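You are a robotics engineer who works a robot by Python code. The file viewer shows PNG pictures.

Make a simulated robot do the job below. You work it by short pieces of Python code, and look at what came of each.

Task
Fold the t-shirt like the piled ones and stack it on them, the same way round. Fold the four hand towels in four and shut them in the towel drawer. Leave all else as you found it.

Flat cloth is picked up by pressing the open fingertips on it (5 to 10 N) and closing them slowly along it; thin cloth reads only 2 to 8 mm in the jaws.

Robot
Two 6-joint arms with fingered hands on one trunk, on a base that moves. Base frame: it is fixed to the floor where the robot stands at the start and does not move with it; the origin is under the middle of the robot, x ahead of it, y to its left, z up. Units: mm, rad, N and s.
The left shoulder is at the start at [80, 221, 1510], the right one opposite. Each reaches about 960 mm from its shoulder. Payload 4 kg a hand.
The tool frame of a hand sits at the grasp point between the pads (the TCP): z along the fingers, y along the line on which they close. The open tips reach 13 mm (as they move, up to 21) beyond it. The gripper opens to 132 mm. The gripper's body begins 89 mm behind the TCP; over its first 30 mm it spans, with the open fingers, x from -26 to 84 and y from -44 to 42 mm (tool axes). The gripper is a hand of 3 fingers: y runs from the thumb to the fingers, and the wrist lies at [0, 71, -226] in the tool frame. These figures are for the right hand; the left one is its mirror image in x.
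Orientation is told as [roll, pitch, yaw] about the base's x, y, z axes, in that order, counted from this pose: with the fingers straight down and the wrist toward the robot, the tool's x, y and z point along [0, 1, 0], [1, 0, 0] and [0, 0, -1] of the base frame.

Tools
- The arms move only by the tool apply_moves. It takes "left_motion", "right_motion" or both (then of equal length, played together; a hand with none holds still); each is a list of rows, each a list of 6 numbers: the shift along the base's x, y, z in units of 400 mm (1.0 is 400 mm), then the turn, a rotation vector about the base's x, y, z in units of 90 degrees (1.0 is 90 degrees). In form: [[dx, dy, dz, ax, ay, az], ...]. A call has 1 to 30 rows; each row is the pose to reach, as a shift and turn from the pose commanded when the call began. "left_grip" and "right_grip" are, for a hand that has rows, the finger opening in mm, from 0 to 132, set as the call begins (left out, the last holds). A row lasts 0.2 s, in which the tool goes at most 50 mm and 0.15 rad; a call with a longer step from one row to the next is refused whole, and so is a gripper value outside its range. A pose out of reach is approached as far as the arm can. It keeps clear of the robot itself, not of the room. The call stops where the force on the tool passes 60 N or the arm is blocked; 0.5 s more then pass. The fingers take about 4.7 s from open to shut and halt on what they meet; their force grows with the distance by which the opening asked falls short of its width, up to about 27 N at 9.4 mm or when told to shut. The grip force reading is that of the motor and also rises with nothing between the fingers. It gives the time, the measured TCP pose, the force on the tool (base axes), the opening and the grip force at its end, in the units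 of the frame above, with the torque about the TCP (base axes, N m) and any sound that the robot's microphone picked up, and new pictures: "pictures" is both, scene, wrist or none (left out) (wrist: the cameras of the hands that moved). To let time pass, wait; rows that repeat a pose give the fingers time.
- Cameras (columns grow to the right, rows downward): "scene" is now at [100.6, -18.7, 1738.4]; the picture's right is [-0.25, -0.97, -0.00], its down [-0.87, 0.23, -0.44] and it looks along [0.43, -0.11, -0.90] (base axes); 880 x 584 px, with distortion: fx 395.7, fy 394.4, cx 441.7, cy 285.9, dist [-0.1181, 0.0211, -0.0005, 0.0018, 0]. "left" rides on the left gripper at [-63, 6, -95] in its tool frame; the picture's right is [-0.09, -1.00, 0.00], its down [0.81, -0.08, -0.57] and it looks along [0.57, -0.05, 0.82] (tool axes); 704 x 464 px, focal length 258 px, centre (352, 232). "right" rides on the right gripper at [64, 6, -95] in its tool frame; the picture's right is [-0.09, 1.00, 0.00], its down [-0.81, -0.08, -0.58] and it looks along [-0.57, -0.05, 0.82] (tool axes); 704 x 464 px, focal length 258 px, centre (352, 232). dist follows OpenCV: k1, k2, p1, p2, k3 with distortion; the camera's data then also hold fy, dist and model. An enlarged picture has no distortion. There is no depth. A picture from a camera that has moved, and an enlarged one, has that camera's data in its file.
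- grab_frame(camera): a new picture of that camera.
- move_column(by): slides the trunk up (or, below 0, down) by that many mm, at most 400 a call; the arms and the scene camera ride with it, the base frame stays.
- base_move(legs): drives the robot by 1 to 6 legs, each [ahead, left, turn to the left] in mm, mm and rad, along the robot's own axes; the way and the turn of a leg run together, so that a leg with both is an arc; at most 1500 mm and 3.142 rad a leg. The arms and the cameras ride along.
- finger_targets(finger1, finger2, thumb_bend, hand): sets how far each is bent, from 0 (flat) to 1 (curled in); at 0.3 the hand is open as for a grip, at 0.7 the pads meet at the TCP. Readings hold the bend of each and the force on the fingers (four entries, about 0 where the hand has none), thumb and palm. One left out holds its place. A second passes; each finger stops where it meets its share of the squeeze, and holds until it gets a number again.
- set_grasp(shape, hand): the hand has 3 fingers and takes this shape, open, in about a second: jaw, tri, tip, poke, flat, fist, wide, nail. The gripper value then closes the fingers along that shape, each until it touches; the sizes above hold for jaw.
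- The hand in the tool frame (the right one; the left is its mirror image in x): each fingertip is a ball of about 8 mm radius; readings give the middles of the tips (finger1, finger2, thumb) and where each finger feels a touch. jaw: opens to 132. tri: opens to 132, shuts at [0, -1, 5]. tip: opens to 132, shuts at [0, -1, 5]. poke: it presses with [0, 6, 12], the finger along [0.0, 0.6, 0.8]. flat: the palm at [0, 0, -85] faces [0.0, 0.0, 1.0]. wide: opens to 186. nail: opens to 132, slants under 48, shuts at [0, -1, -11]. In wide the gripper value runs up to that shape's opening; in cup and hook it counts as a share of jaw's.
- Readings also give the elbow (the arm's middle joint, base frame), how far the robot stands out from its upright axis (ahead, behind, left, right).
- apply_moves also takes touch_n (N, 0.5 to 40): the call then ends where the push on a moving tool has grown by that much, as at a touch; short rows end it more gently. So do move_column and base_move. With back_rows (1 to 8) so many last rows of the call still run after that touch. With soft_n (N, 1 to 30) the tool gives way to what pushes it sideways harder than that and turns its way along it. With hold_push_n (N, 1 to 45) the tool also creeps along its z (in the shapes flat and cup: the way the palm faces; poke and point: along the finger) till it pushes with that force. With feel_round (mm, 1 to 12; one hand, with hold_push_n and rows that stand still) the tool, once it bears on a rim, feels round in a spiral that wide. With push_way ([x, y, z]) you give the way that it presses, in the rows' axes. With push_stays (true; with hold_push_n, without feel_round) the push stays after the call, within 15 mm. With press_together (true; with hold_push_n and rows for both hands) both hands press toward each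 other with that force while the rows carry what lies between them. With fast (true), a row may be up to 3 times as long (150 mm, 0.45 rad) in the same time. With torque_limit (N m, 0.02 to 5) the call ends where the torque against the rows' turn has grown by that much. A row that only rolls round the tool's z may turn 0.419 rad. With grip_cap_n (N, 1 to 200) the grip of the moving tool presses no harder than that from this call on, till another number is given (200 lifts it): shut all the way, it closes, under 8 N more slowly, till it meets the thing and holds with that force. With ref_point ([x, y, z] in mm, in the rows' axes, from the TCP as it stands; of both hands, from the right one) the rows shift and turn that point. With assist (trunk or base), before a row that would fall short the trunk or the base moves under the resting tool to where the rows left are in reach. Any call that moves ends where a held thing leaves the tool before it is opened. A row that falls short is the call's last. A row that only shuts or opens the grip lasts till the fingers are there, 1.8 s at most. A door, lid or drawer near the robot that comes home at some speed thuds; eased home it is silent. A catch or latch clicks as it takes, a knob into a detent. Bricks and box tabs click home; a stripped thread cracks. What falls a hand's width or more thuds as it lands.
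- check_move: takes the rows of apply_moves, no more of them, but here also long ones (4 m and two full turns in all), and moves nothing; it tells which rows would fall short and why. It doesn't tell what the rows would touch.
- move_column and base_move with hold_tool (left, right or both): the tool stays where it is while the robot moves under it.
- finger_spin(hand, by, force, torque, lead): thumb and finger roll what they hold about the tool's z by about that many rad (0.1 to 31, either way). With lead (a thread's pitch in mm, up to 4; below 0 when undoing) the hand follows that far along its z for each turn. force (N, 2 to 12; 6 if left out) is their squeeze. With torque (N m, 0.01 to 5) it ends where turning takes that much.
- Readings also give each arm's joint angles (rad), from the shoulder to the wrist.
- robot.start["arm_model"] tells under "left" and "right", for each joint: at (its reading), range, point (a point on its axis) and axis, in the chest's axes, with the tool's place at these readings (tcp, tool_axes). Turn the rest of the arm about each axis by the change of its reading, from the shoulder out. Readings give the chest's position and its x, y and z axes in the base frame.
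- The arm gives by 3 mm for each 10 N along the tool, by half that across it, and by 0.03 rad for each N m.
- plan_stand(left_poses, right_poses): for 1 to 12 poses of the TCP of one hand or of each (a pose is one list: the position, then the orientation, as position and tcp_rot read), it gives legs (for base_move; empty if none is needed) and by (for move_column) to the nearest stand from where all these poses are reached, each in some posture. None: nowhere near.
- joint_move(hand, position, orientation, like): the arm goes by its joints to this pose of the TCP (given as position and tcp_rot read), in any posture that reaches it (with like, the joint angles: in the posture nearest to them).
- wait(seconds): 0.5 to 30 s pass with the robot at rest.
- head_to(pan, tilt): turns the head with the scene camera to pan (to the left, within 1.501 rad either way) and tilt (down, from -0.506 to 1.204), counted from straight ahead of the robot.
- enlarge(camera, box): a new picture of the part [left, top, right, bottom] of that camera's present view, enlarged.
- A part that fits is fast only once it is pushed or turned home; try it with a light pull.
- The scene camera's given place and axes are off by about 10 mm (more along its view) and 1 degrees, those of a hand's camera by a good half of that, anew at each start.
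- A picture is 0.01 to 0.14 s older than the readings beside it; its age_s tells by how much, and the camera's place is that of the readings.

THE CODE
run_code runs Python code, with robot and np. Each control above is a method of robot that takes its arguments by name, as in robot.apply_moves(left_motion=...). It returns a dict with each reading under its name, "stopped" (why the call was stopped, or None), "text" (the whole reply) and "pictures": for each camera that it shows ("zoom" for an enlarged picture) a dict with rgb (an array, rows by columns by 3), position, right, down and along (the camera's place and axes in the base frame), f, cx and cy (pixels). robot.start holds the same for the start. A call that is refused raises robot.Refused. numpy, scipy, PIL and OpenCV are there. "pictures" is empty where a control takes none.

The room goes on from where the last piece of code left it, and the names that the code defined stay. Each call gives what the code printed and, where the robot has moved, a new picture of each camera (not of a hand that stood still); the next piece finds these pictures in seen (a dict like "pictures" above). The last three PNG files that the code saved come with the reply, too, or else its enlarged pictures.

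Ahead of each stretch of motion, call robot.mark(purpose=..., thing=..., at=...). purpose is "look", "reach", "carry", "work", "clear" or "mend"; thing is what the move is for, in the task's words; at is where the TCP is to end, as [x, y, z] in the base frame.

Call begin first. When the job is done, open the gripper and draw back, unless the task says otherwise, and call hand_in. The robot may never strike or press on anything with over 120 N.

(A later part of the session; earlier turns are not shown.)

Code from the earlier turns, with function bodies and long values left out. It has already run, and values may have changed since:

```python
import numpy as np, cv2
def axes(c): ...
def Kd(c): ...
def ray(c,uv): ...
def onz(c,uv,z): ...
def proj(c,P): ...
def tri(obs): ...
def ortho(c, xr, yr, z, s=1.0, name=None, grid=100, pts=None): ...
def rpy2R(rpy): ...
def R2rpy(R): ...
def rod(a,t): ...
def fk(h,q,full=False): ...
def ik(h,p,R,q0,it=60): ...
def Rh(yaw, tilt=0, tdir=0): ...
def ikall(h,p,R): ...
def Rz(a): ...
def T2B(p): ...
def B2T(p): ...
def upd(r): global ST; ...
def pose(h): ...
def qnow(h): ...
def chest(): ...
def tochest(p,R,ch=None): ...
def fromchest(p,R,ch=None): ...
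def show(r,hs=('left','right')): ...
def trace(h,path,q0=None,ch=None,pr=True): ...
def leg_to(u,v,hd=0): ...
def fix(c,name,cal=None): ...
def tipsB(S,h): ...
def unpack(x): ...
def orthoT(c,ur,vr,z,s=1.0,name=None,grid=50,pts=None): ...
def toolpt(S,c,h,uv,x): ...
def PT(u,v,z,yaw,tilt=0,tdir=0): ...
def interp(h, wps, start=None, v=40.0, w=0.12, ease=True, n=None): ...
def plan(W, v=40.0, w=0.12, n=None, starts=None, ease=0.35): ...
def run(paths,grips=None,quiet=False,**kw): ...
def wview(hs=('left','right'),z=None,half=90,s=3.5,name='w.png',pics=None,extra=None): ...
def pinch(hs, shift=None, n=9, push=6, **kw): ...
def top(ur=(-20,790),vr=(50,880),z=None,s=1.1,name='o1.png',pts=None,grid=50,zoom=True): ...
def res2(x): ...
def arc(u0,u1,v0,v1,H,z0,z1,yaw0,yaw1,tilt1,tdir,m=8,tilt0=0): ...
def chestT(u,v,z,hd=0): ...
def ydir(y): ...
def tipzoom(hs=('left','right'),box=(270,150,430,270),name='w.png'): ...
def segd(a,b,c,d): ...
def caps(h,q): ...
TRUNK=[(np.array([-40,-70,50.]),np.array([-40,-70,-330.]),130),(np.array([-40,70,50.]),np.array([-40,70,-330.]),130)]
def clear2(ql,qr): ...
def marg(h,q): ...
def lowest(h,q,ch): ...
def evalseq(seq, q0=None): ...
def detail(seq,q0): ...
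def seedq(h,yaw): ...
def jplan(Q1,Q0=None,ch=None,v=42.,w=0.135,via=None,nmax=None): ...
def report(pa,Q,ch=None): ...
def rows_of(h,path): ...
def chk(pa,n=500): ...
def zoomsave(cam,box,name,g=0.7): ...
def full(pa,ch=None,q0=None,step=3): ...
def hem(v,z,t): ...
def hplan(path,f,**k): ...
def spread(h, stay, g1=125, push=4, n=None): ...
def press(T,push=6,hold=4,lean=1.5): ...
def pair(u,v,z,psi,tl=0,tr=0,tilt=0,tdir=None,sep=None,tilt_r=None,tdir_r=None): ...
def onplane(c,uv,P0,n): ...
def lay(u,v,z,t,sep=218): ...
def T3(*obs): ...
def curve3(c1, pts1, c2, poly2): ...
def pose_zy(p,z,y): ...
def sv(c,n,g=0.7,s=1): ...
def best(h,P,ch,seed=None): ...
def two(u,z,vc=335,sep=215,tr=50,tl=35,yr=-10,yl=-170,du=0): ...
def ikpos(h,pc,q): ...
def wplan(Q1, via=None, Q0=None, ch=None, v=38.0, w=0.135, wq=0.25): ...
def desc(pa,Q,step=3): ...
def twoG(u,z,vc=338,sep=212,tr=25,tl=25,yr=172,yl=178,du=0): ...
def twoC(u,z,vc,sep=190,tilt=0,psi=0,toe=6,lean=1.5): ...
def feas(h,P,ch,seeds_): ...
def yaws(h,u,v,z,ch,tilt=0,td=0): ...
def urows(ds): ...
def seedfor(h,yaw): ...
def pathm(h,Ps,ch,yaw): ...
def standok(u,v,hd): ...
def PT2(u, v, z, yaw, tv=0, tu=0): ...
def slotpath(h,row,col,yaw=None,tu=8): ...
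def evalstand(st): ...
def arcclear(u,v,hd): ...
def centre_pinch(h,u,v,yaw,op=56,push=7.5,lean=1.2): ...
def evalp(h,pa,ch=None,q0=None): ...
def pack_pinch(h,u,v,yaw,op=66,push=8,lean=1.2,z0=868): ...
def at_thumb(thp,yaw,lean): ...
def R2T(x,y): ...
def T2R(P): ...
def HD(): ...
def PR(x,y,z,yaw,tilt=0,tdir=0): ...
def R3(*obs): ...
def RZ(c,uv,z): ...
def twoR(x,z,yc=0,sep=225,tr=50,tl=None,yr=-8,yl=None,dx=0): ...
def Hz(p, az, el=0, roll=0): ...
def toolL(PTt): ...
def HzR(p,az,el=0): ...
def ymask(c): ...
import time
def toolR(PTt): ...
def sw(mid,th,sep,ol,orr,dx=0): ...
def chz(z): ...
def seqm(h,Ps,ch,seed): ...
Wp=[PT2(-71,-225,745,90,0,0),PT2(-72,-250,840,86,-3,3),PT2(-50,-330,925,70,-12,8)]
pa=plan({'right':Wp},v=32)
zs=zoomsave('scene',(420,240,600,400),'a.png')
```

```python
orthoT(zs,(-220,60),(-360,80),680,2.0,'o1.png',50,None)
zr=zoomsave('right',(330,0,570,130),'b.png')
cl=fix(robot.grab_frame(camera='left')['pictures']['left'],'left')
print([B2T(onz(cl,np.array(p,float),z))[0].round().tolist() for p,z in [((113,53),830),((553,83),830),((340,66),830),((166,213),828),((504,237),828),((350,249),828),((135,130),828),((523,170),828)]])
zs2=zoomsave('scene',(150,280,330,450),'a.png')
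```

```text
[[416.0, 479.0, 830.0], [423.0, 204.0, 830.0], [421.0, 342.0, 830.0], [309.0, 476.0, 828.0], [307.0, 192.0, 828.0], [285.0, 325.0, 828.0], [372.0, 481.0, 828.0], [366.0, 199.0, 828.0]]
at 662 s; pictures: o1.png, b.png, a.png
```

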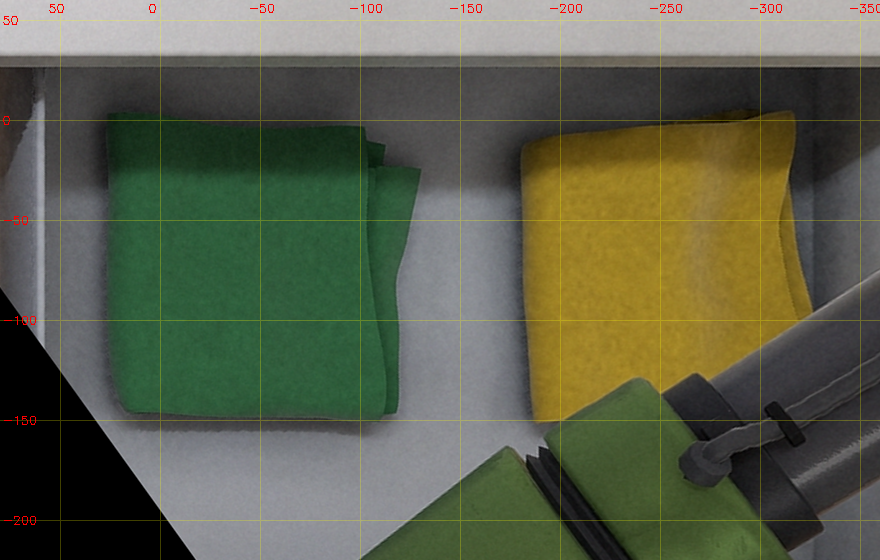

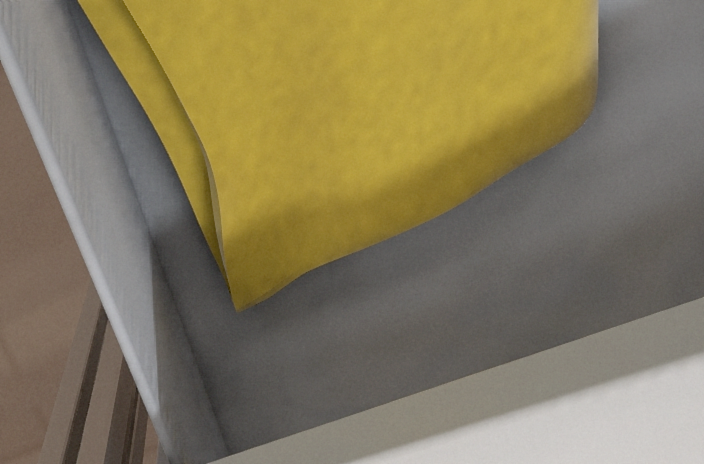

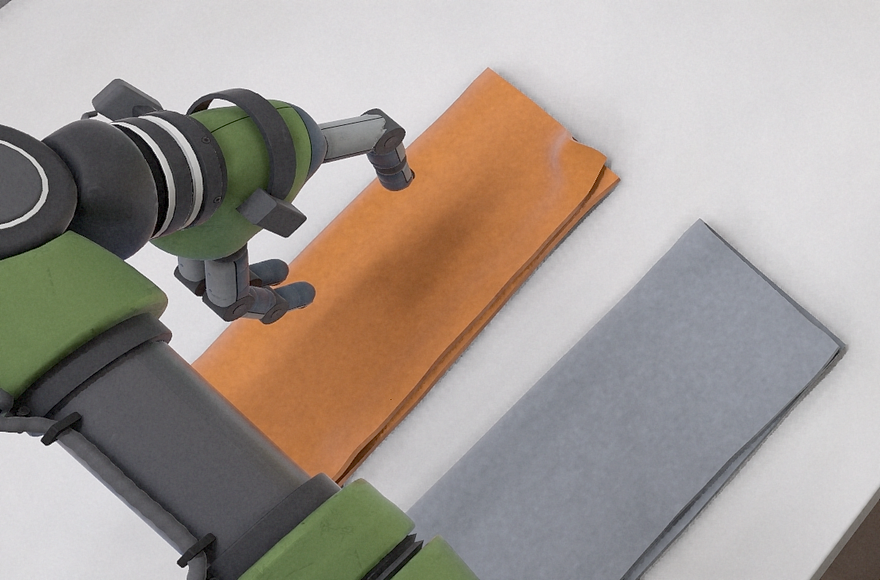

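```python
def bestseq(h,Ps,ch):
    out=[]
    for q0 in ikall(h,*tochest(*Ps[0],ch)):
        q=q0.copy();m=9;t=999;E=0;lo=1e4
        for P in Ps:
            q,e=ik(h,*tochest(*P,ch),q,150);E=max(E,e);m=min(m,marg(h,q))
            o='left' if h=='right' else 'right'
            t=min(t,trunkc(h,q))
        out.append((round(float(m),2),round(t),round(E),q0.round(1).tolist()))
    return sorted(out,reverse=True)[:1]
```

```text
at 662 s; pictures: none, as the robot has not moved
```

```python
def trunkc(h,q): return min(segd(a,b,c,e)-r1-r2 for a,b,r1 in caps(h,q)[1:] for c,e,r2 in TRUNK)
print(TRUNK)
for z in (1418,1490,1560):
    ch=chz(z);print('chest',z)
    for nm,v in (('FL',-25),('FR',-235)):
        for y in (-90,0,180):
            print(' ',nm,y,bestseq('right',[PT(-226,v,697,y),PT(-226,v,800,y),PT(-220,v,890,y,10,-40)],ch))
    for y in (90,-90):
        print('  grey L',y,bestseq('left',[PT(170,337,838,y),PT(170,337,900,y),PT(220,290,985,y,18,-30)],ch))
        print('  pack R',y,bestseq('right',[PT(190,-48,845,y),PT(190,-48,900,y),PT(100,-100,930,y,8,-40)],ch))
```

```text
[(array([-40., -70.,  50.]), array([ -40.,  -70., -330.]), 130), (array([-40.,  70.,  50.]), array([ -40.,   70., -330.]), 130)]
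chest 1418
  FL -90 [(0.0, -123, 103, [0.5, -0.4, 1.7, 0.3, -1.9, 0.4])]
  FL 0 [(0.0, -32, 40, [-0.0, -0.4, 1.7, 2.7, 1.8, 2.5])]
  FL 180 [(0.16, -166, 0, [0.8, -0.6, 1.8, 0.7, -1.2, 1.4])]
  FR -90 [(0.0, 58, 169, [0.7, 0.1, 1.1, 0.1, -2.0, 0.2])]
  FR 0 [(0.03, 8, 0, [0.5, 0.0, 1.3, 2.5, 1.6, 2.1])]
  FR 180 [(0.29, -19, 0, [0.9, -0.1, 1.4, 0.7, -1.4, 1.4])]
  grey L 90 [(0.06, -105, 0, [0.5, -0.5, 2.2, 0.7, -1.5, 1.7])]
  pack R 90 [(0.34, 36, 0, [-0.5, 0.3, 1.3, 2.5, 1.5, 1.4])]
  grey L -90 []
  pack R -90 [(0.0, 94, 40, [-0.3, 0.5, 1.2, 0.7, -1.9, 1.3])]
chest 1490
  FL -90 [(0.0, -119, 30, [0.5, -0.3, 1.4, 0.3, -1.7, 0.3])]
  FL 0 [(0.06, -32, 0, [-0.0, -0.3, 1.4, 2.7, 1.6, 2.6])]
  FL 180 [(0.39, -166, 0, [0.8, -0.5, 1.5, 0.8, -1.1, 1.2])]
  FR -90 [(0.0, 47, 83, [0.7, 0.3, 0.7, 0.1, -1.7, 0.2])]
  FR 0 [(0.2, 0, 0, [0.5, 0.1, 0.9, 2.5, 1.4, 2.2])]
  FR 180 [(0.43, -24, 0, [0.9, 0.0, 1.1, 0.8, -1.2, 1.3])]
  grey L 90 [(0.24, -105, 0, [0.5, -0.5, 1.9, 0.7, -1.4, 1.6])]
  pack R 90 [(0.5, 30, 0, [-0.5, 0.4, 1.1, -0.7, -1.4, -1.6])]
  grey L -90 [(0.0, -22, 32, [-0.0, -0.3, 1.8, 2.6, 2.0, 2.2])]
  pack R -90 [(0.03, 84, 0, [-0.3, 0.5, 0.8, 0.6, -1.7, 1.1])]
chest 1560
  FL -90 [(0.09, -115, 0, [0.5, -0.1, 1.0, 0.2, -1.5, 0.3])]
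  FL 0 [(0.23, -30, 0, [-0.0, -0.2, 1.0, -0.4, -1.4, -0.5])]
  FL 180 [(0.45, -162, 0, [0.8, -0.3, 1.1, 0.9, -0.9, 1.0])]
  FR -90 []
  FR 0 []
  FR 180 [(0.0, -14, 0, [0.9, 0.3, 0.4, -2.2, 0.9, -2.2])]
  grey L 90 [(0.45, -100, 0, [0.5, -0.4, 1.7, 0.7, -1.2, 1.5])]
  pack R 90 [(0.34, 30, 0, [-0.5, 0.5, 0.7, 2.4, 1.2, 1.7])]
  grey L -90 [(0.07, -21, 0, [-0.0, -0.3, 1.6, 2.6, 1.8, 2.3])]
  pack R -90 []
at 662 s; pictures: none, as the robot has not moved
```

```python
def seqs(h,Ps,ch,seed):
    q=np.array(seed,float);m=9;t=999;E=0
    for P in Ps:
        q,e=ik(h,*tochest(*P,ch),q,60);E=max(E,e);m=min(m,marg(h,q));t=min(t,trunkc(h,q))
    return (m if E<1.5 else -1),t
def tasks(ch,ud=112,v0=-165):
    sd=[-0.2,0.3,1.3,0.6,-1.3,1.9];o={}
    o['drag']=seqs('left',[PT2(ud,v0,985,90,-20,6),PT2(ud,v0,955,90,-32,3),PT2(ud,v0+144,872,90,-32,1),PT2(ud,v0+277,860,90,-29,0),PT2(ud,v0+320,864,90,-28,0)],ch,sd)
    o['pack']=seqs('left',[PT(ud,v0+225,845,90),PT2(ud-20,v0+225,925,90,0,5)],ch,sd)
    o['grey']=seqs('left',[PT(170,337,838,87),PT2(160,320,975,88,0,8)],ch,sd)
    o['FL']=seqs('left',[PT2(-215,-20,900,90,0,6),PT(-226,-20,800,90),PT(-226,-20,697,90)],ch,sd)
    o['FR']=seqs('left',[PT2(-215,-225,900,90,0,6),PT(-226,-225,800,90),PT(-226,-225,697,90)],ch,sd)
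    return o
res=[]
for u in (-480,-520,-560):
  for v in (0,50,100,150):
    for hd in (-10,0,10):
      for z in (1418,):
        o=tasks(chestT(u,v,z,hd));res.append((min(a for a,b in o.values()),min(b for a,b in o.values()),(u,v,z,hd),{k:(round(float(a),2),round(b)) for k,(a,b) in o.items()}))
res.sort(key=lambda r:-min(r[0],(r[1]+25)/100))
for r_ in res[:14]: print(r_[2],r_[3])
```

```text
(-520, 100, 1418, -10) {'drag': (0.42, 156), 'pack': (0.48, 126), 'grey': (0.13, 202), 'FL': (0.46, 10), 'FR': (0.26, 9)}
(-480, 100, 1418, 0) {'drag': (0.45, 136), 'pack': (0.5, 107), 'grey': (0.14, 184), 'FL': (0.43, 0), 'FR': (0.22, -14)}
(-520, 50, 1418, -10) {'drag': (0.34, 152), 'pack': (0.41, 123), 'grey': (0.09, 215), 'FL': (0.37, 11), 'FR': (0.29, 2)}
(-480, 100, 1418, -10) {'drag': (0.4, 117), 'pack': (0.45, 96), 'grey': (0.08, 171), 'FL': (0.36, 4), 'FR': (0.18, -5)}
(-480, 50, 1418, 0) {'drag': (0.36, 134), 'pack': (0.43, 105), 'grey': (0.1, 197), 'FL': (0.4, 4), 'FR': (0.27, -17)}
(-480, 0, 1418, 0) {'drag': (0.28, 128), 'pack': (0.36, 106), 'grey': (0.06, 214), 'FL': (0.31, 8), 'FR': (0.31, -12)}
(-520, 0, 1418, -10) {'drag': (0.26, 147), 'pack': (0.34, 123), 'grey': (0.05, 231), 'FL': (0.29, 9), 'FR': (0.33, 3)}
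(-480, 50, 1418, -10) {'drag': (0.3, 114), 'pack': (0.38, 93), 'grey': (0.03, 184), 'FL': (0.32, 8), 'FR': (0.2, -7)}
(-520, 100, 1418, 0) {'drag': (0.37, 176), 'pack': (0.52, 137), 'grey': (0.08, 215), 'FL': (0.53, 6), 'FR': (-0.07, 2)}
(-480, 50, 1418, 10) {'drag': (0.42, 140), 'pack': (0.47, 115), 'grey': (-0.1, 210), 'FL': (0.47, 0), 'FR': (0.35, -29)}
(-560, 100, 1418, -10) {'drag': (0.4, 199), 'pack': (0.51, 157), 'grey': (-0.11, 233), 'FL': (0.52, 12), 'FR': (0.2, 25)}
(-480, 0, 1418, -10) {'drag': (0.22, 115), 'pack': (0.31, 92), 'grey': (-1.0, 200), 'FL': (0.24, 11), 'FR': (0.24, -3)}
(-480, 0, 1418, 10) {'drag': (0.34, 134), 'pack': (0.4, 118), 'grey': (-1.0, 226), 'FL': (0.39, 6), 'FR': (0.39, -23)}
(-480, 100, 1418, 10) {'drag': (0.32, 150), 'pack': (0.5, 116), 'grey': (0.12, 196), 'FL': (0.51, -7), 'FR': (-1.0, -24)}
at 662 s; pictures: none, as the robot has not moved
```

```python
for st in [(-505,120,1418,-8),(-505,120,1400,-8),(-500,140,1418,-10),(-510,110,1418,-8)]:
    o=tasks(chestT(*st));print(st,{k:(round(float(a),2),round(b)) for k,(a,b) in o.items()},arcclear(st[0],st[1],st[3]))
robot.mark(purpose='reach',thing='orange hand towel',at=[float(x) for x in T2B([361,339.5,835])])
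r=centre_pinch('left',361,339.5,91.2)
zs2=zoomsave('scene',(150,280,330,450),'a.png')
```

```text
(-505, 120, 1418, -8) {'drag': (0.46, 146), 'pack': (0.5, 119), 'grey': (0.14, 188), 'FL': (0.41, 6), 'FR': (0.16, 6)} 121
(-505, 120, 1400, -8) {'drag': (0.44, 144), 'pack': (0.46, 122), 'grey': (0.11, 193), 'FL': (0.4, 6), 'FR': (0.22, 8)} 121
(-500, 140, 1418, -10) {'drag': (0.48, 136), 'pack': (0.52, 115), 'grey': (0.15, 178), 'FL': (0.36, 5), 'FR': (-0.14, 12)} 124
(-510, 110, 1418, -8) {'drag': (0.45, 151), 'pack': (0.49, 121), 'grey': (0.14, 194), 'FL': (0.44, 7), 'FR': (0.25, 6)} 121
left worst err 0.0 min margin 0.29 max dq 0.09 end q [ 0.6   0.02  1.77  0.68 -1.67  1.79]
t 664.4 stopped: None
left T [361.3 339.6 839.5] rot [ 0.1 -0.9 80.7] F [-0.7, 0.5, 7.6] gap 56.0 gf 0.0 ff [0.0, 0.0, 0.1, 0.0, 0.0, 0.1] q [ 0.61  0.01  1.74  0.68 -1.65  1.76]
robot T [-224.  314.] hd -39.3 chest z 1418.2
torque tool [-0.03   0.005 -0.01 ]
t 669.9 stopped: None
left T [361.3 339.2 838.3] rot [ 0.1 -0.9 80.7] F [-1.1, -0.1, 8.4] gap 14.3 gf 27.3 ff [0.1, 0.1, 0.0, 0.1, 0.0, 0.1] q [ 0.61  0.01  1.73  0.68 -1.64  1.76]
robot T [-224.  314.] hd -39.4 chest z 1418.2
at 670 s; pictures: scene, left, a.png
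```

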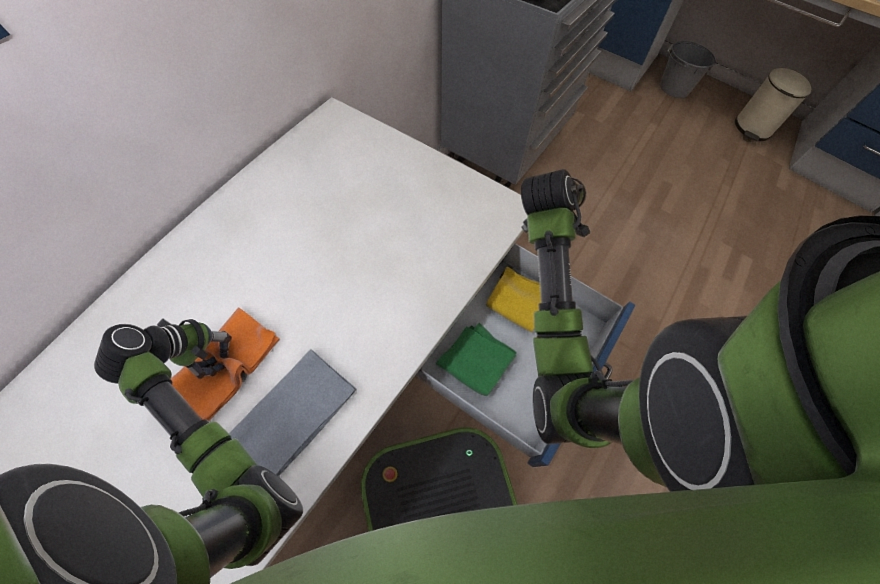

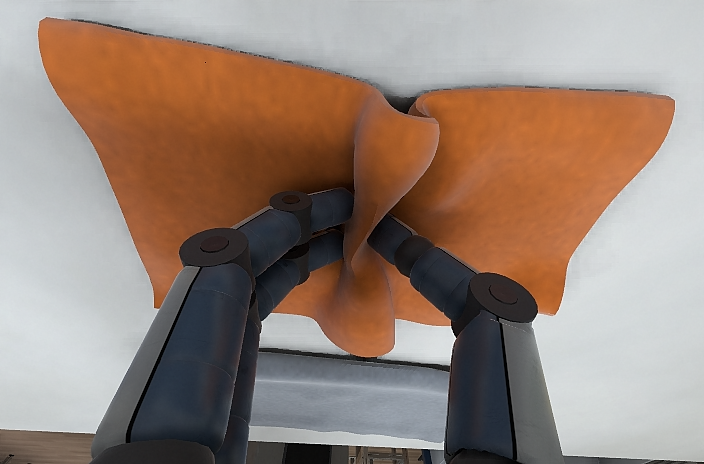

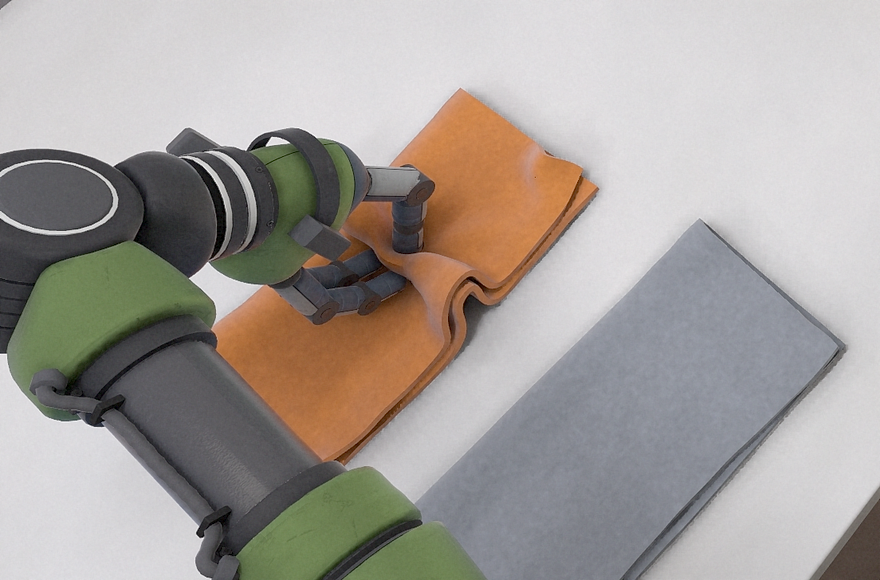

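```python
stB=(-510,110,1418,-8)
chB=chestT(*stB);chN=chestT(-224,314,1418,HD())
Pstart=fromchest(*tochest(*PT2(112,-160,992,90,-16,6),chB),chN)
print(B2T(Pstart[0]))
Wp=[PT2(361,339,895,91,0,2),PT2(358,310,965,88,-6,12),PT2(300,100,1000,76,-13,11),Pstart]
pa=plan({'left':Wp},v=36,w=0.1);Q=evalp('left',pa)
if min(marg('left',q) for q in Q)>0.08 and chk(pa):
    robot.mark(purpose='carry',thing='orange hand towel',at=[float(x) for x in T2B([112,-160,992])])
    r=run(pa)
    zs=zoomsave('scene',(390,150,560,290),'b.png')
    print(leg_to(stB[0],stB[1],stB[3]))
```

```text
[ 165.909 -240.757  992.   ]
left worst err 0.0 min margin 0.24 max dq 0.1 end q [-0.47  0.68  1.12  0.77 -1.16  2.06]
marg [0.33, 0.26, 0.26, 0.29, 0.35, 0.43, 0.5, 0.55, 0.61, 0.68, 0.74, 0.81]
arm [338. 338. 338. 338. 338. 338. 338. 292. 242. 199. 165. 141.] trunk [52. 49. 38. 41. 47. 56. 63. 63. 63. 63. 63. 63.] low [977, 988, 987, 988, 989, 991, 996, 1005, 1019, 1036, 1057, 1074]
t 676.0 stopped: None
left T [ 165.4 -240.1  988.3] rot [-6.2 15.4 47. ] F [0.9, 0.0, -1.4] gap 13.8 gf 26.6 ff [0.1, 0.0, 0.1, 0.0, 0.0, 0.0] q [-0.48  0.66  1.14  0.75 -1.17  2.08]
robot T [-224.  314.] hd -39.4 chest z 1418.2
[-181.92280470254073, -305.4878573902454, 0.5486234298770604]
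at 676 s; pictures: scene, left, b.png
```

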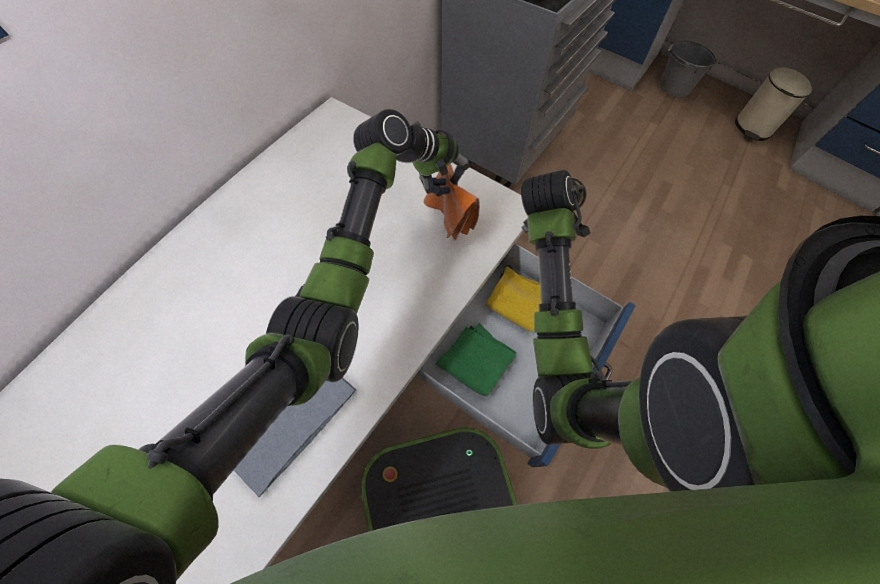

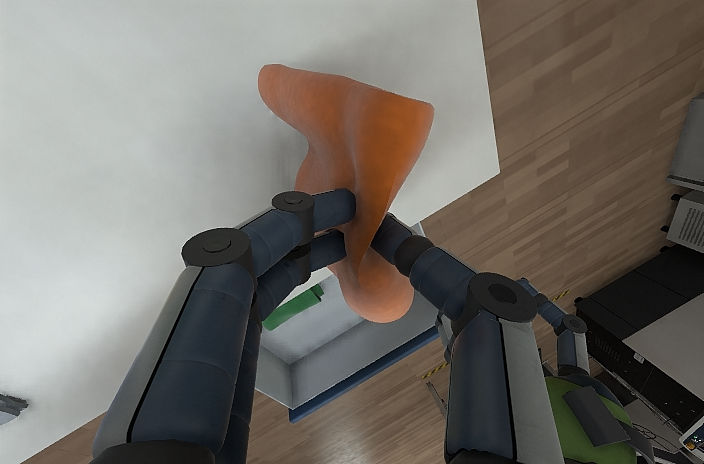

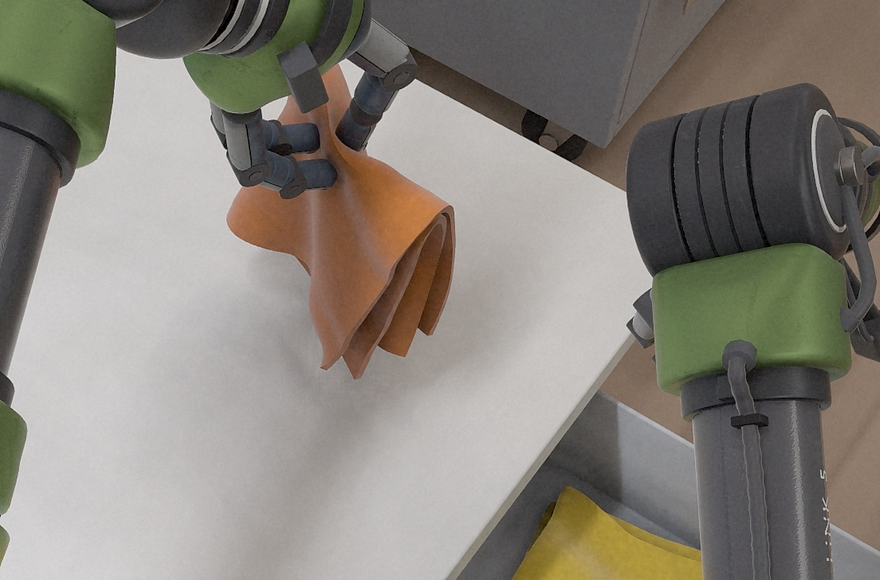

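```python
r=upd(robot.base_move(legs=[leg_to(stB[0],stB[1],stB[3])]));show(r)
cr=robot.grab_frame(camera='right')['pictures']['right'];sv(cr,'a.png')
zs=zoomsave('scene',(390,150,560,290),'b.png')
```

```text
t 679.6 stopped: None
left T [ 119.4 -146.9  987.7] rot [-6.1 15.5 78.7] F [0.3, 0.0, -1.3] gap 12.9 gf 27.1 ff [0.0, 0.0, 0.1, 0.1, 0.1, 0.0] q [-0.48  0.66  1.14  0.76 -1.17  2.07]
right T [ -15.6 -338.7  924.8] rot [-11.8   8.8  90.6] F [0.4, -0.1, -0.6] gap 70.0 gf 0.1 ff [0.1, 0.0, 0.0, 0.0, 0.0, 0.1] q [ 0.21  0.07  1.86 -0.62 -1.31 -2.08]
robot T [-508.  116.] hd -7.7 chest z 1418.2
at 680 s; pictures: scene, right, left, a.png, b.png
```

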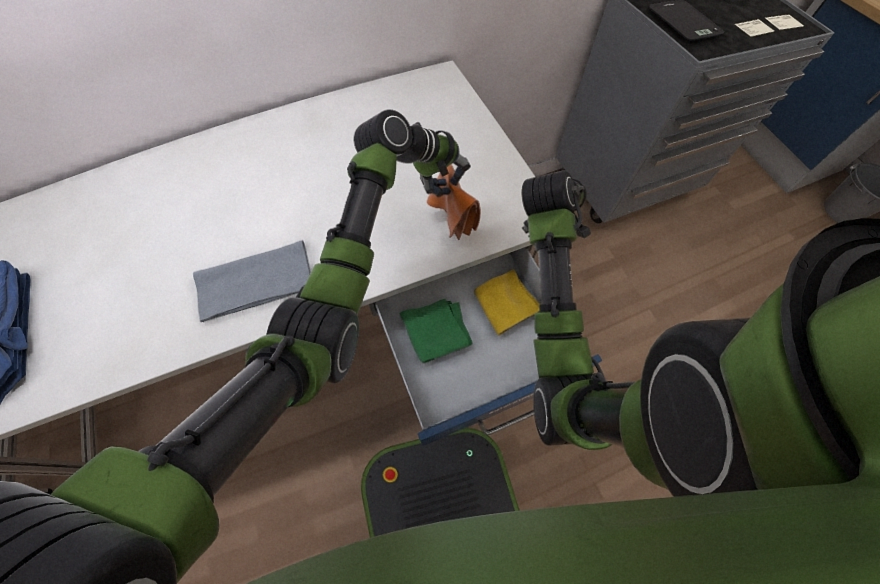

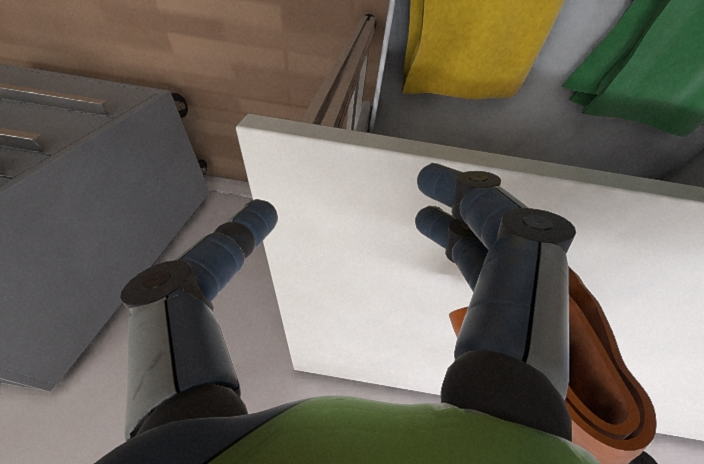

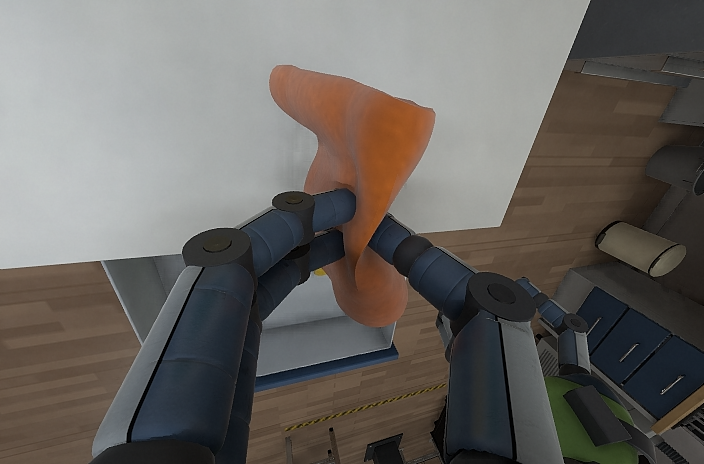

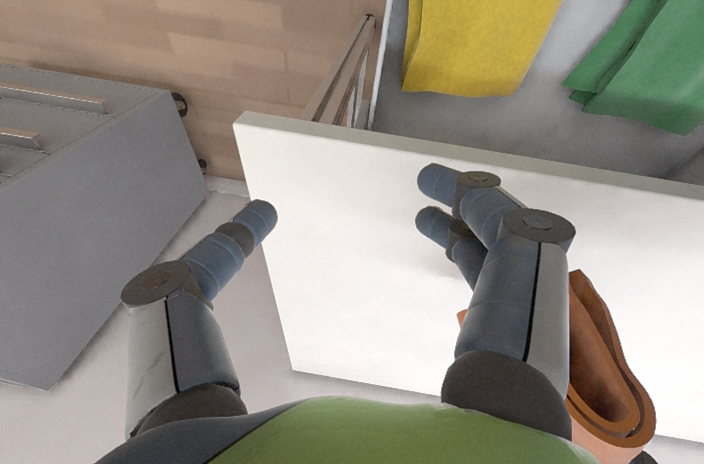

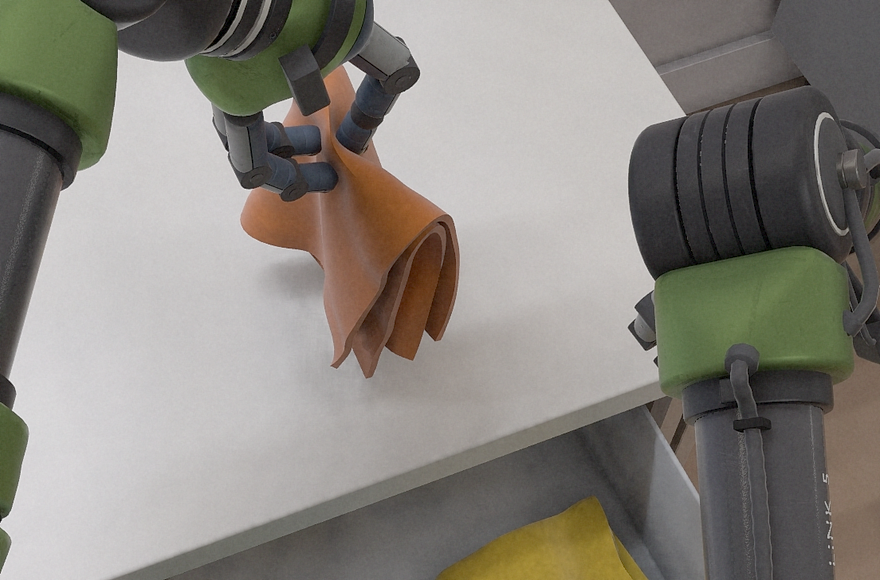

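```python
Wp=[PT2(117,-178,982,90,-24,5),PT2(116,-180,955,90,-33,3),PT2(115,-110,908,90,-36,2),PT2(115,-35,872,90,-32,1),PT2(115,108,860,90,-29,0)]
pa=plan({'left':Wp},v=32,w=0.1);Q=evalp('left',pa)
if min(marg('left',q) for q in Q)>0.08 and chk(pa):
    robot.mark(purpose='work',thing='orange hand towel: second fold',at=[float(x) for x in Wp[-1][0]])
    r=run(pa)
    cr=robot.grab_frame(camera='right')['pictures']['right'];sv(cr,'a.png')
    zs=zoomsave('scene',(300,200,450,320),'b.png')
```

```text
left worst err 0.0 min margin 0.55 max dq 0.14 end q [ 0.04  0.39  1.1   1.21 -1.46  1.53]
marg [0.73, 0.66, 0.54, 0.58, 0.6, 0.65, 0.67, 0.58]
arm [127. 131. 138. 187. 236. 286. 333. 338.] trunk [63. 63. 63. 63. 63. 63. 63. 63.] low [1078, 1066, 1022, 985, 959, 949, 946, 945]
t 685.7 stopped: None
left T [113.1 106.9 860.5] rot [-0.4 29.  79.2] F [1.1, -0.7, -1.9] gap 12.4 gf 27.0 ff [0.0, 0.0, 0.0, 0.0, 0.0, 0.0] q [ 0.04  0.38  1.13  1.21 -1.46  1.54]
robot T [-508.  116.] hd -7.7 chest z 1418.2
at 686 s; pictures: scene, left, a.png, b.png
```

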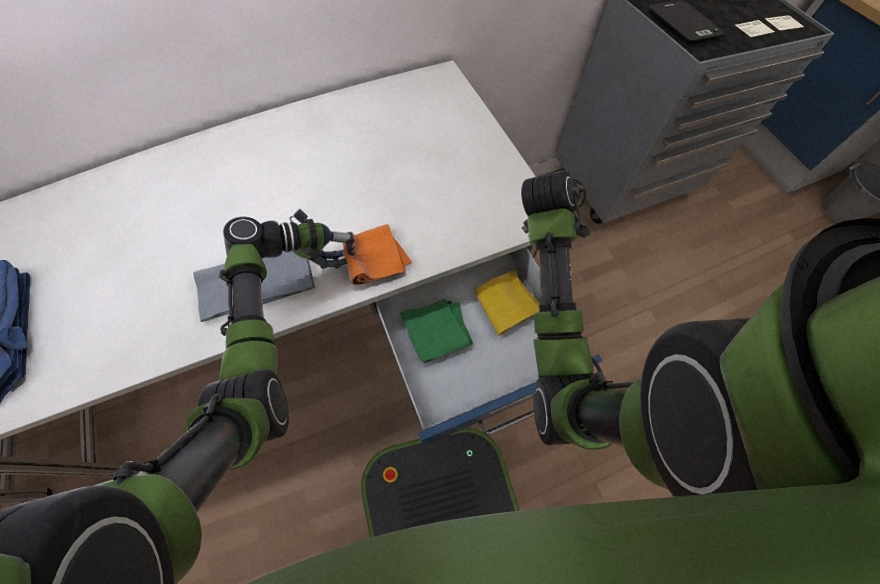

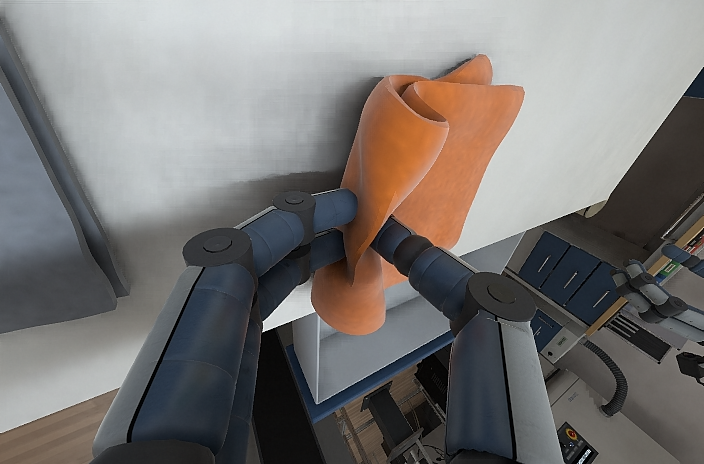

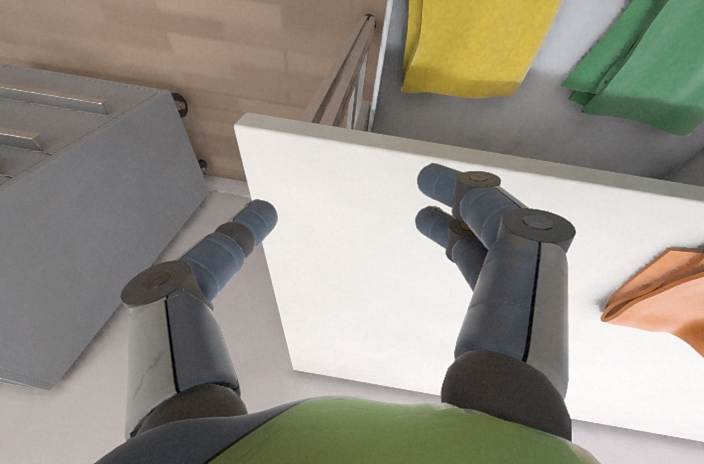

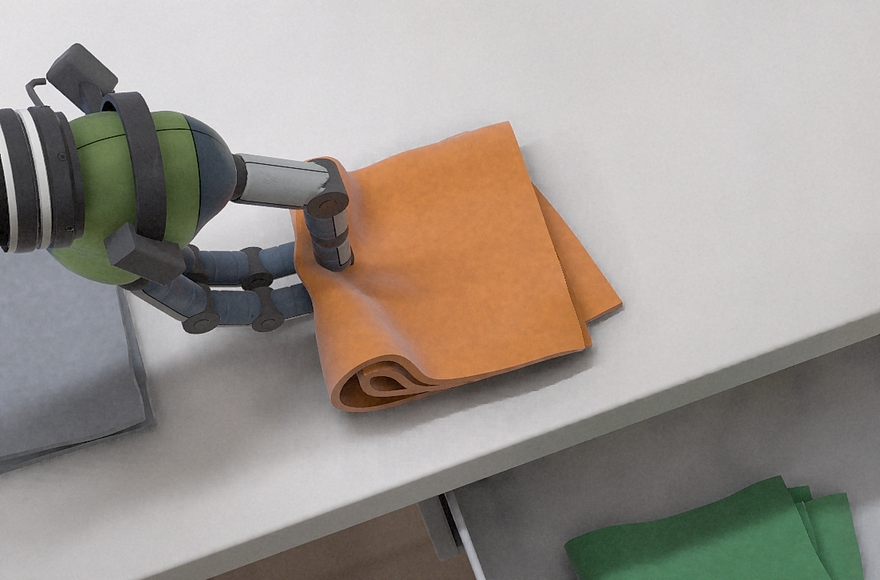

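```python
cl=fix(robot.grab_frame(camera='left')['pictures']['left'],'left')
zl=zoomsave('left',(330,30,570,190),'a.png')
zr=zoomsave('right',(570,220,704,370),'b.png')
f=lambda c,p,z:B2T(onz(c,np.array(p,float),z))[0].round().tolist()
print('upper far',f(zs,(510,122),838),f(cl,(523,88),838),'upper near',f(zs,(585,348),836))
print('lower near',f(zs,(622,305),822),'edge',f(zs,(590,322),822),f(zs,(535,185),823),'lower far',f(cl,(487,56),825),'edge',f(cl,(440,78),825))
print('fold near',f(zs,(340,408),835),'fold far',f(cl,(387,77),840))
orthoT(zs,(0,250),(-90,170),832,3.0,'o1.png',50,None)
```

```text
upper far [171.0, -20.0, 838.0] [171.0, -24.0, 838.0] upper near [31.0, -10.0, 836.0]
lower near [55.0, -37.0, 822.0] edge [52.0, -19.0, 822.0] [139.0, -21.0, 823.0] lower far [185.0, 2.0, 825.0] edge [173.0, 35.0, 825.0]
fold near [46.0, 111.0, 835.0] fold far [172.0, 82.0, 840.0]
at 686 s; pictures: a.png, b.png, o1.png
```

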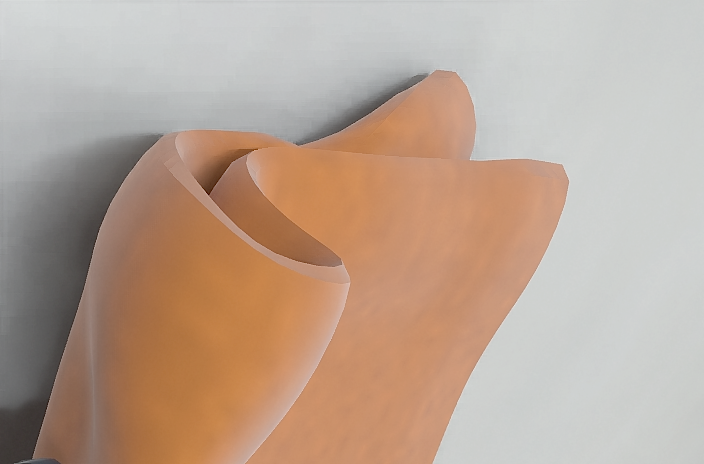

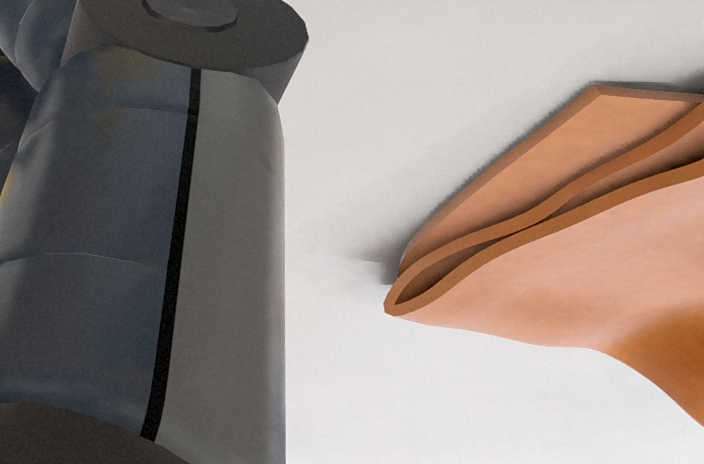

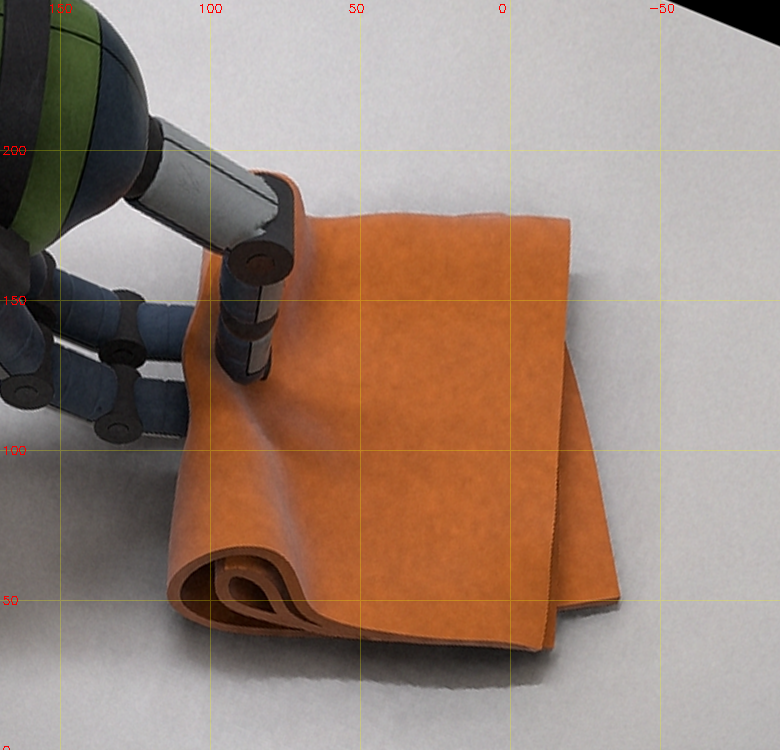

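```python
Wp=[PT(118,109,861,113,29,-67)]
pa=plan({'left':Wp},v=20,w=0.06);Q=evalp('left',pa)
if chk(pa):
    robot.mark(purpose='work',thing='orange hand towel: square the leaves',at=[float(x) for x in Wp[-1][0]])
    r=run(pa)
    zs=zoomsave('scene',(300,200,450,320),'b.png')
    zl=zoomsave('left',(330,30,570,190),'a.png')
    orthoT(zs,(0,250),(-90,170),832,3.0,'o1.png',50,None)
```

```text
left worst err 0.1 min margin 0.58 max dq 0.06 end q [ 0.    0.21  1.37  1.15 -1.08  1.79]
marg [0.58, 0.68, 0.79, 0.89]
arm [338. 338. 338. 338.] trunk [62. 62. 62. 62.] low [946, 947, 947, 947]
t 687.7 stopped: None
left T [118.2 108.5 861.4] rot [  0.3  28.8 102.3] F [1.2, 0.1, -1.2] gap 11.8 gf 27.3 ff [0.1, 0.0, 0.1, 0.0, 0.0, 0.1] q [ 0.    0.2   1.38  1.14 -1.09  1.8 ]
robot T [-508.  116.] hd -7.7 chest z 1418.2
at 688 s; pictures: scene, left, b.png, a.png, o1.png
```

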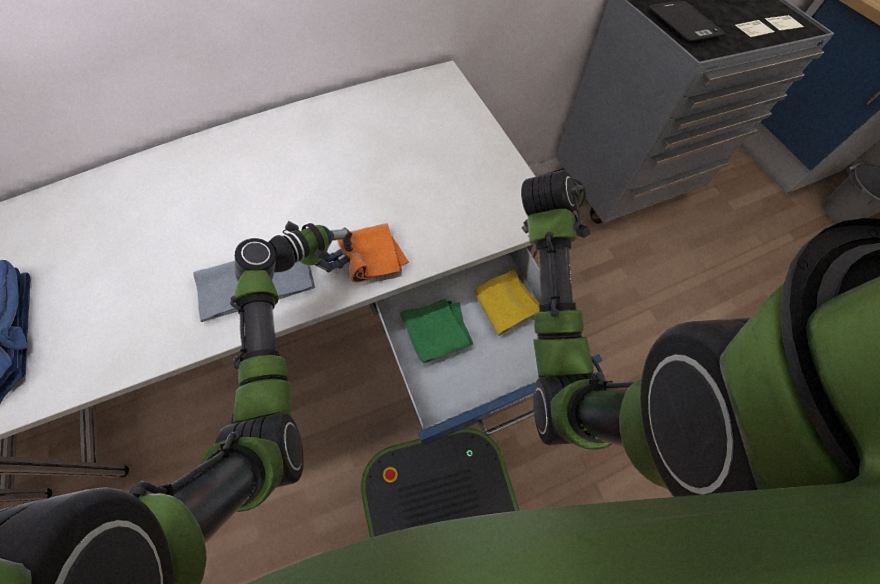

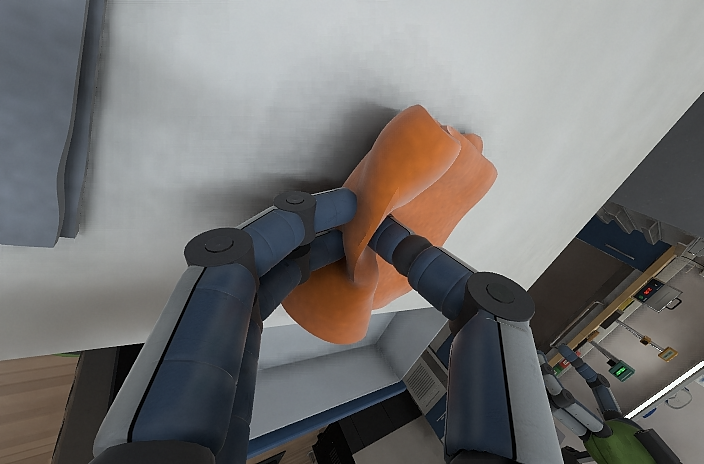

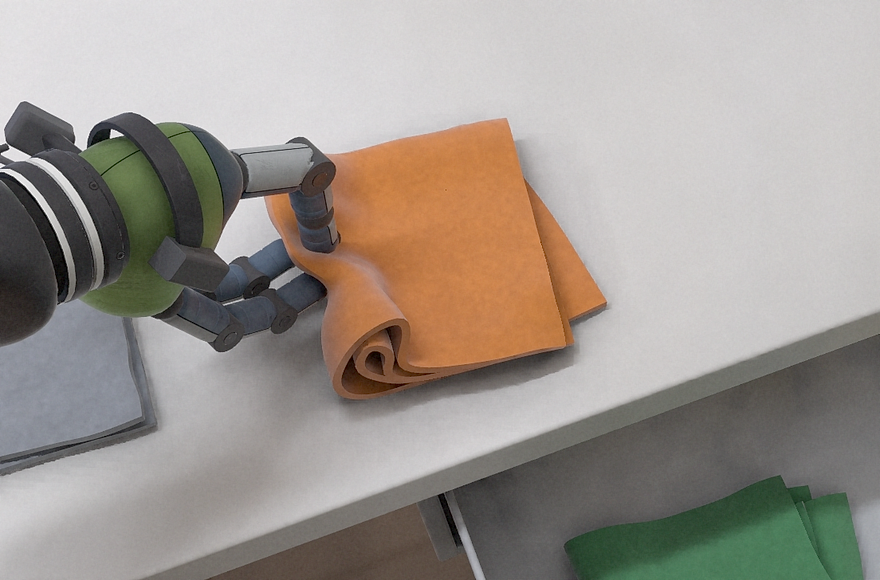

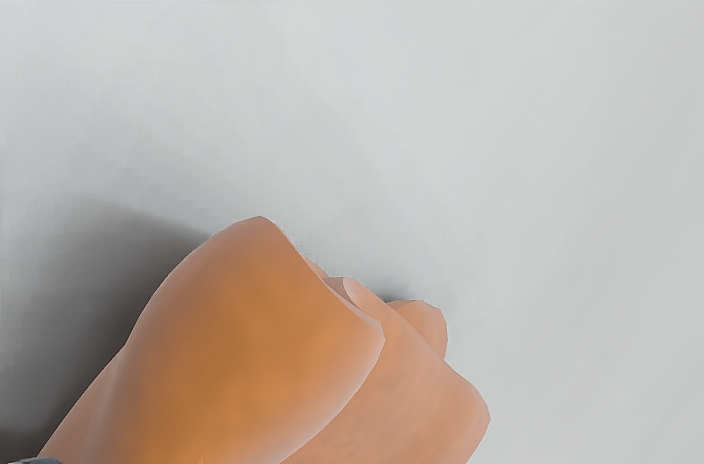

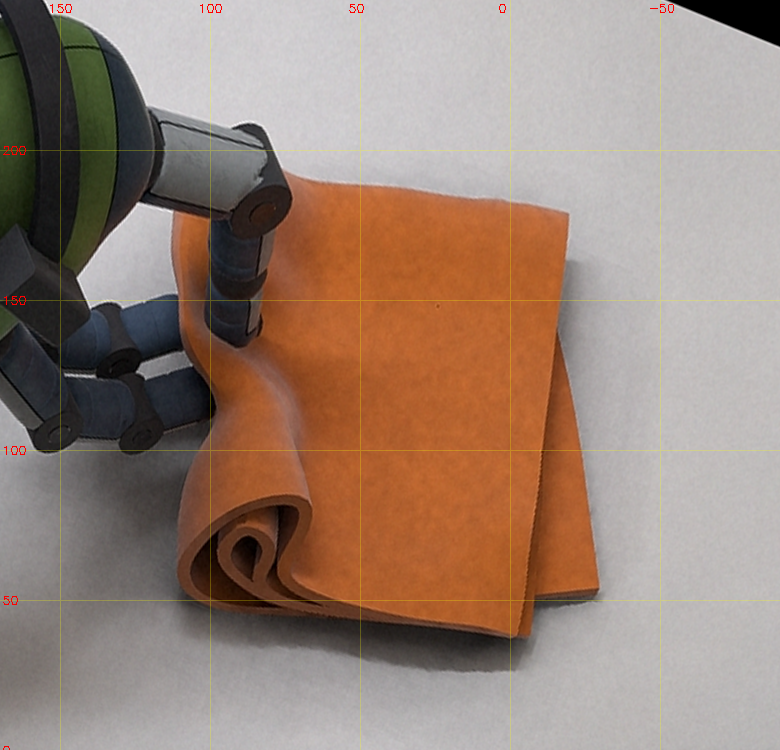

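```python
Wp=[PT(116,75,925,102,22,-76),PT2(115,10,980,92,-14,3),PT2(115,-100,995,90,-12,4),PT2(115,-175,990,90,-18,4)]
pa=plan({'left':Wp},v=30,w=0.1);Q=evalp('left',pa)
if min(marg('left',q) for q in Q)>0.08 and chk(pa):
    robot.mark(purpose='mend',thing='orange hand towel: lift to square the leaves',at=[float(x) for x in Wp[-1][0]])
    r=run(pa)
    time.sleep(1)
    zs=zoomsave('scene',(400,140,540,270),'b.png')
    cr=robot.grab_frame(camera='right')['pictures']['right'];sv(cr,'a.png')
```

```text
left worst err 0.0 min margin 0.57 max dq 0.07 end q [-0.49  0.72  1.02  0.82 -1.12  2.04]
marg [0.86, 0.73, 0.62, 0.57, 0.64, 0.73, 0.73]
arm [338. 330. 285. 235. 188. 151. 130.] trunk [63. 63. 63. 63. 63. 63. 63.] low [968, 999, 1027, 1050, 1066, 1079, 1085]
t 691.5 stopped: None
left T [ 115.3 -175.5  989.5] rot [-4.2 18.1 78.7] F [0.7, 0.5, -1.3] gap 11.6 gf 26.9 ff [0.1, 0.1, 0.0, 0.1, 0.0, 0.1] q [-0.49  0.71  1.04  0.82 -1.12  2.05]
robot T [-508.  116.] hd -7.7 chest z 1418.2
at 692 s; pictures: scene, left, b.png, a.png
```

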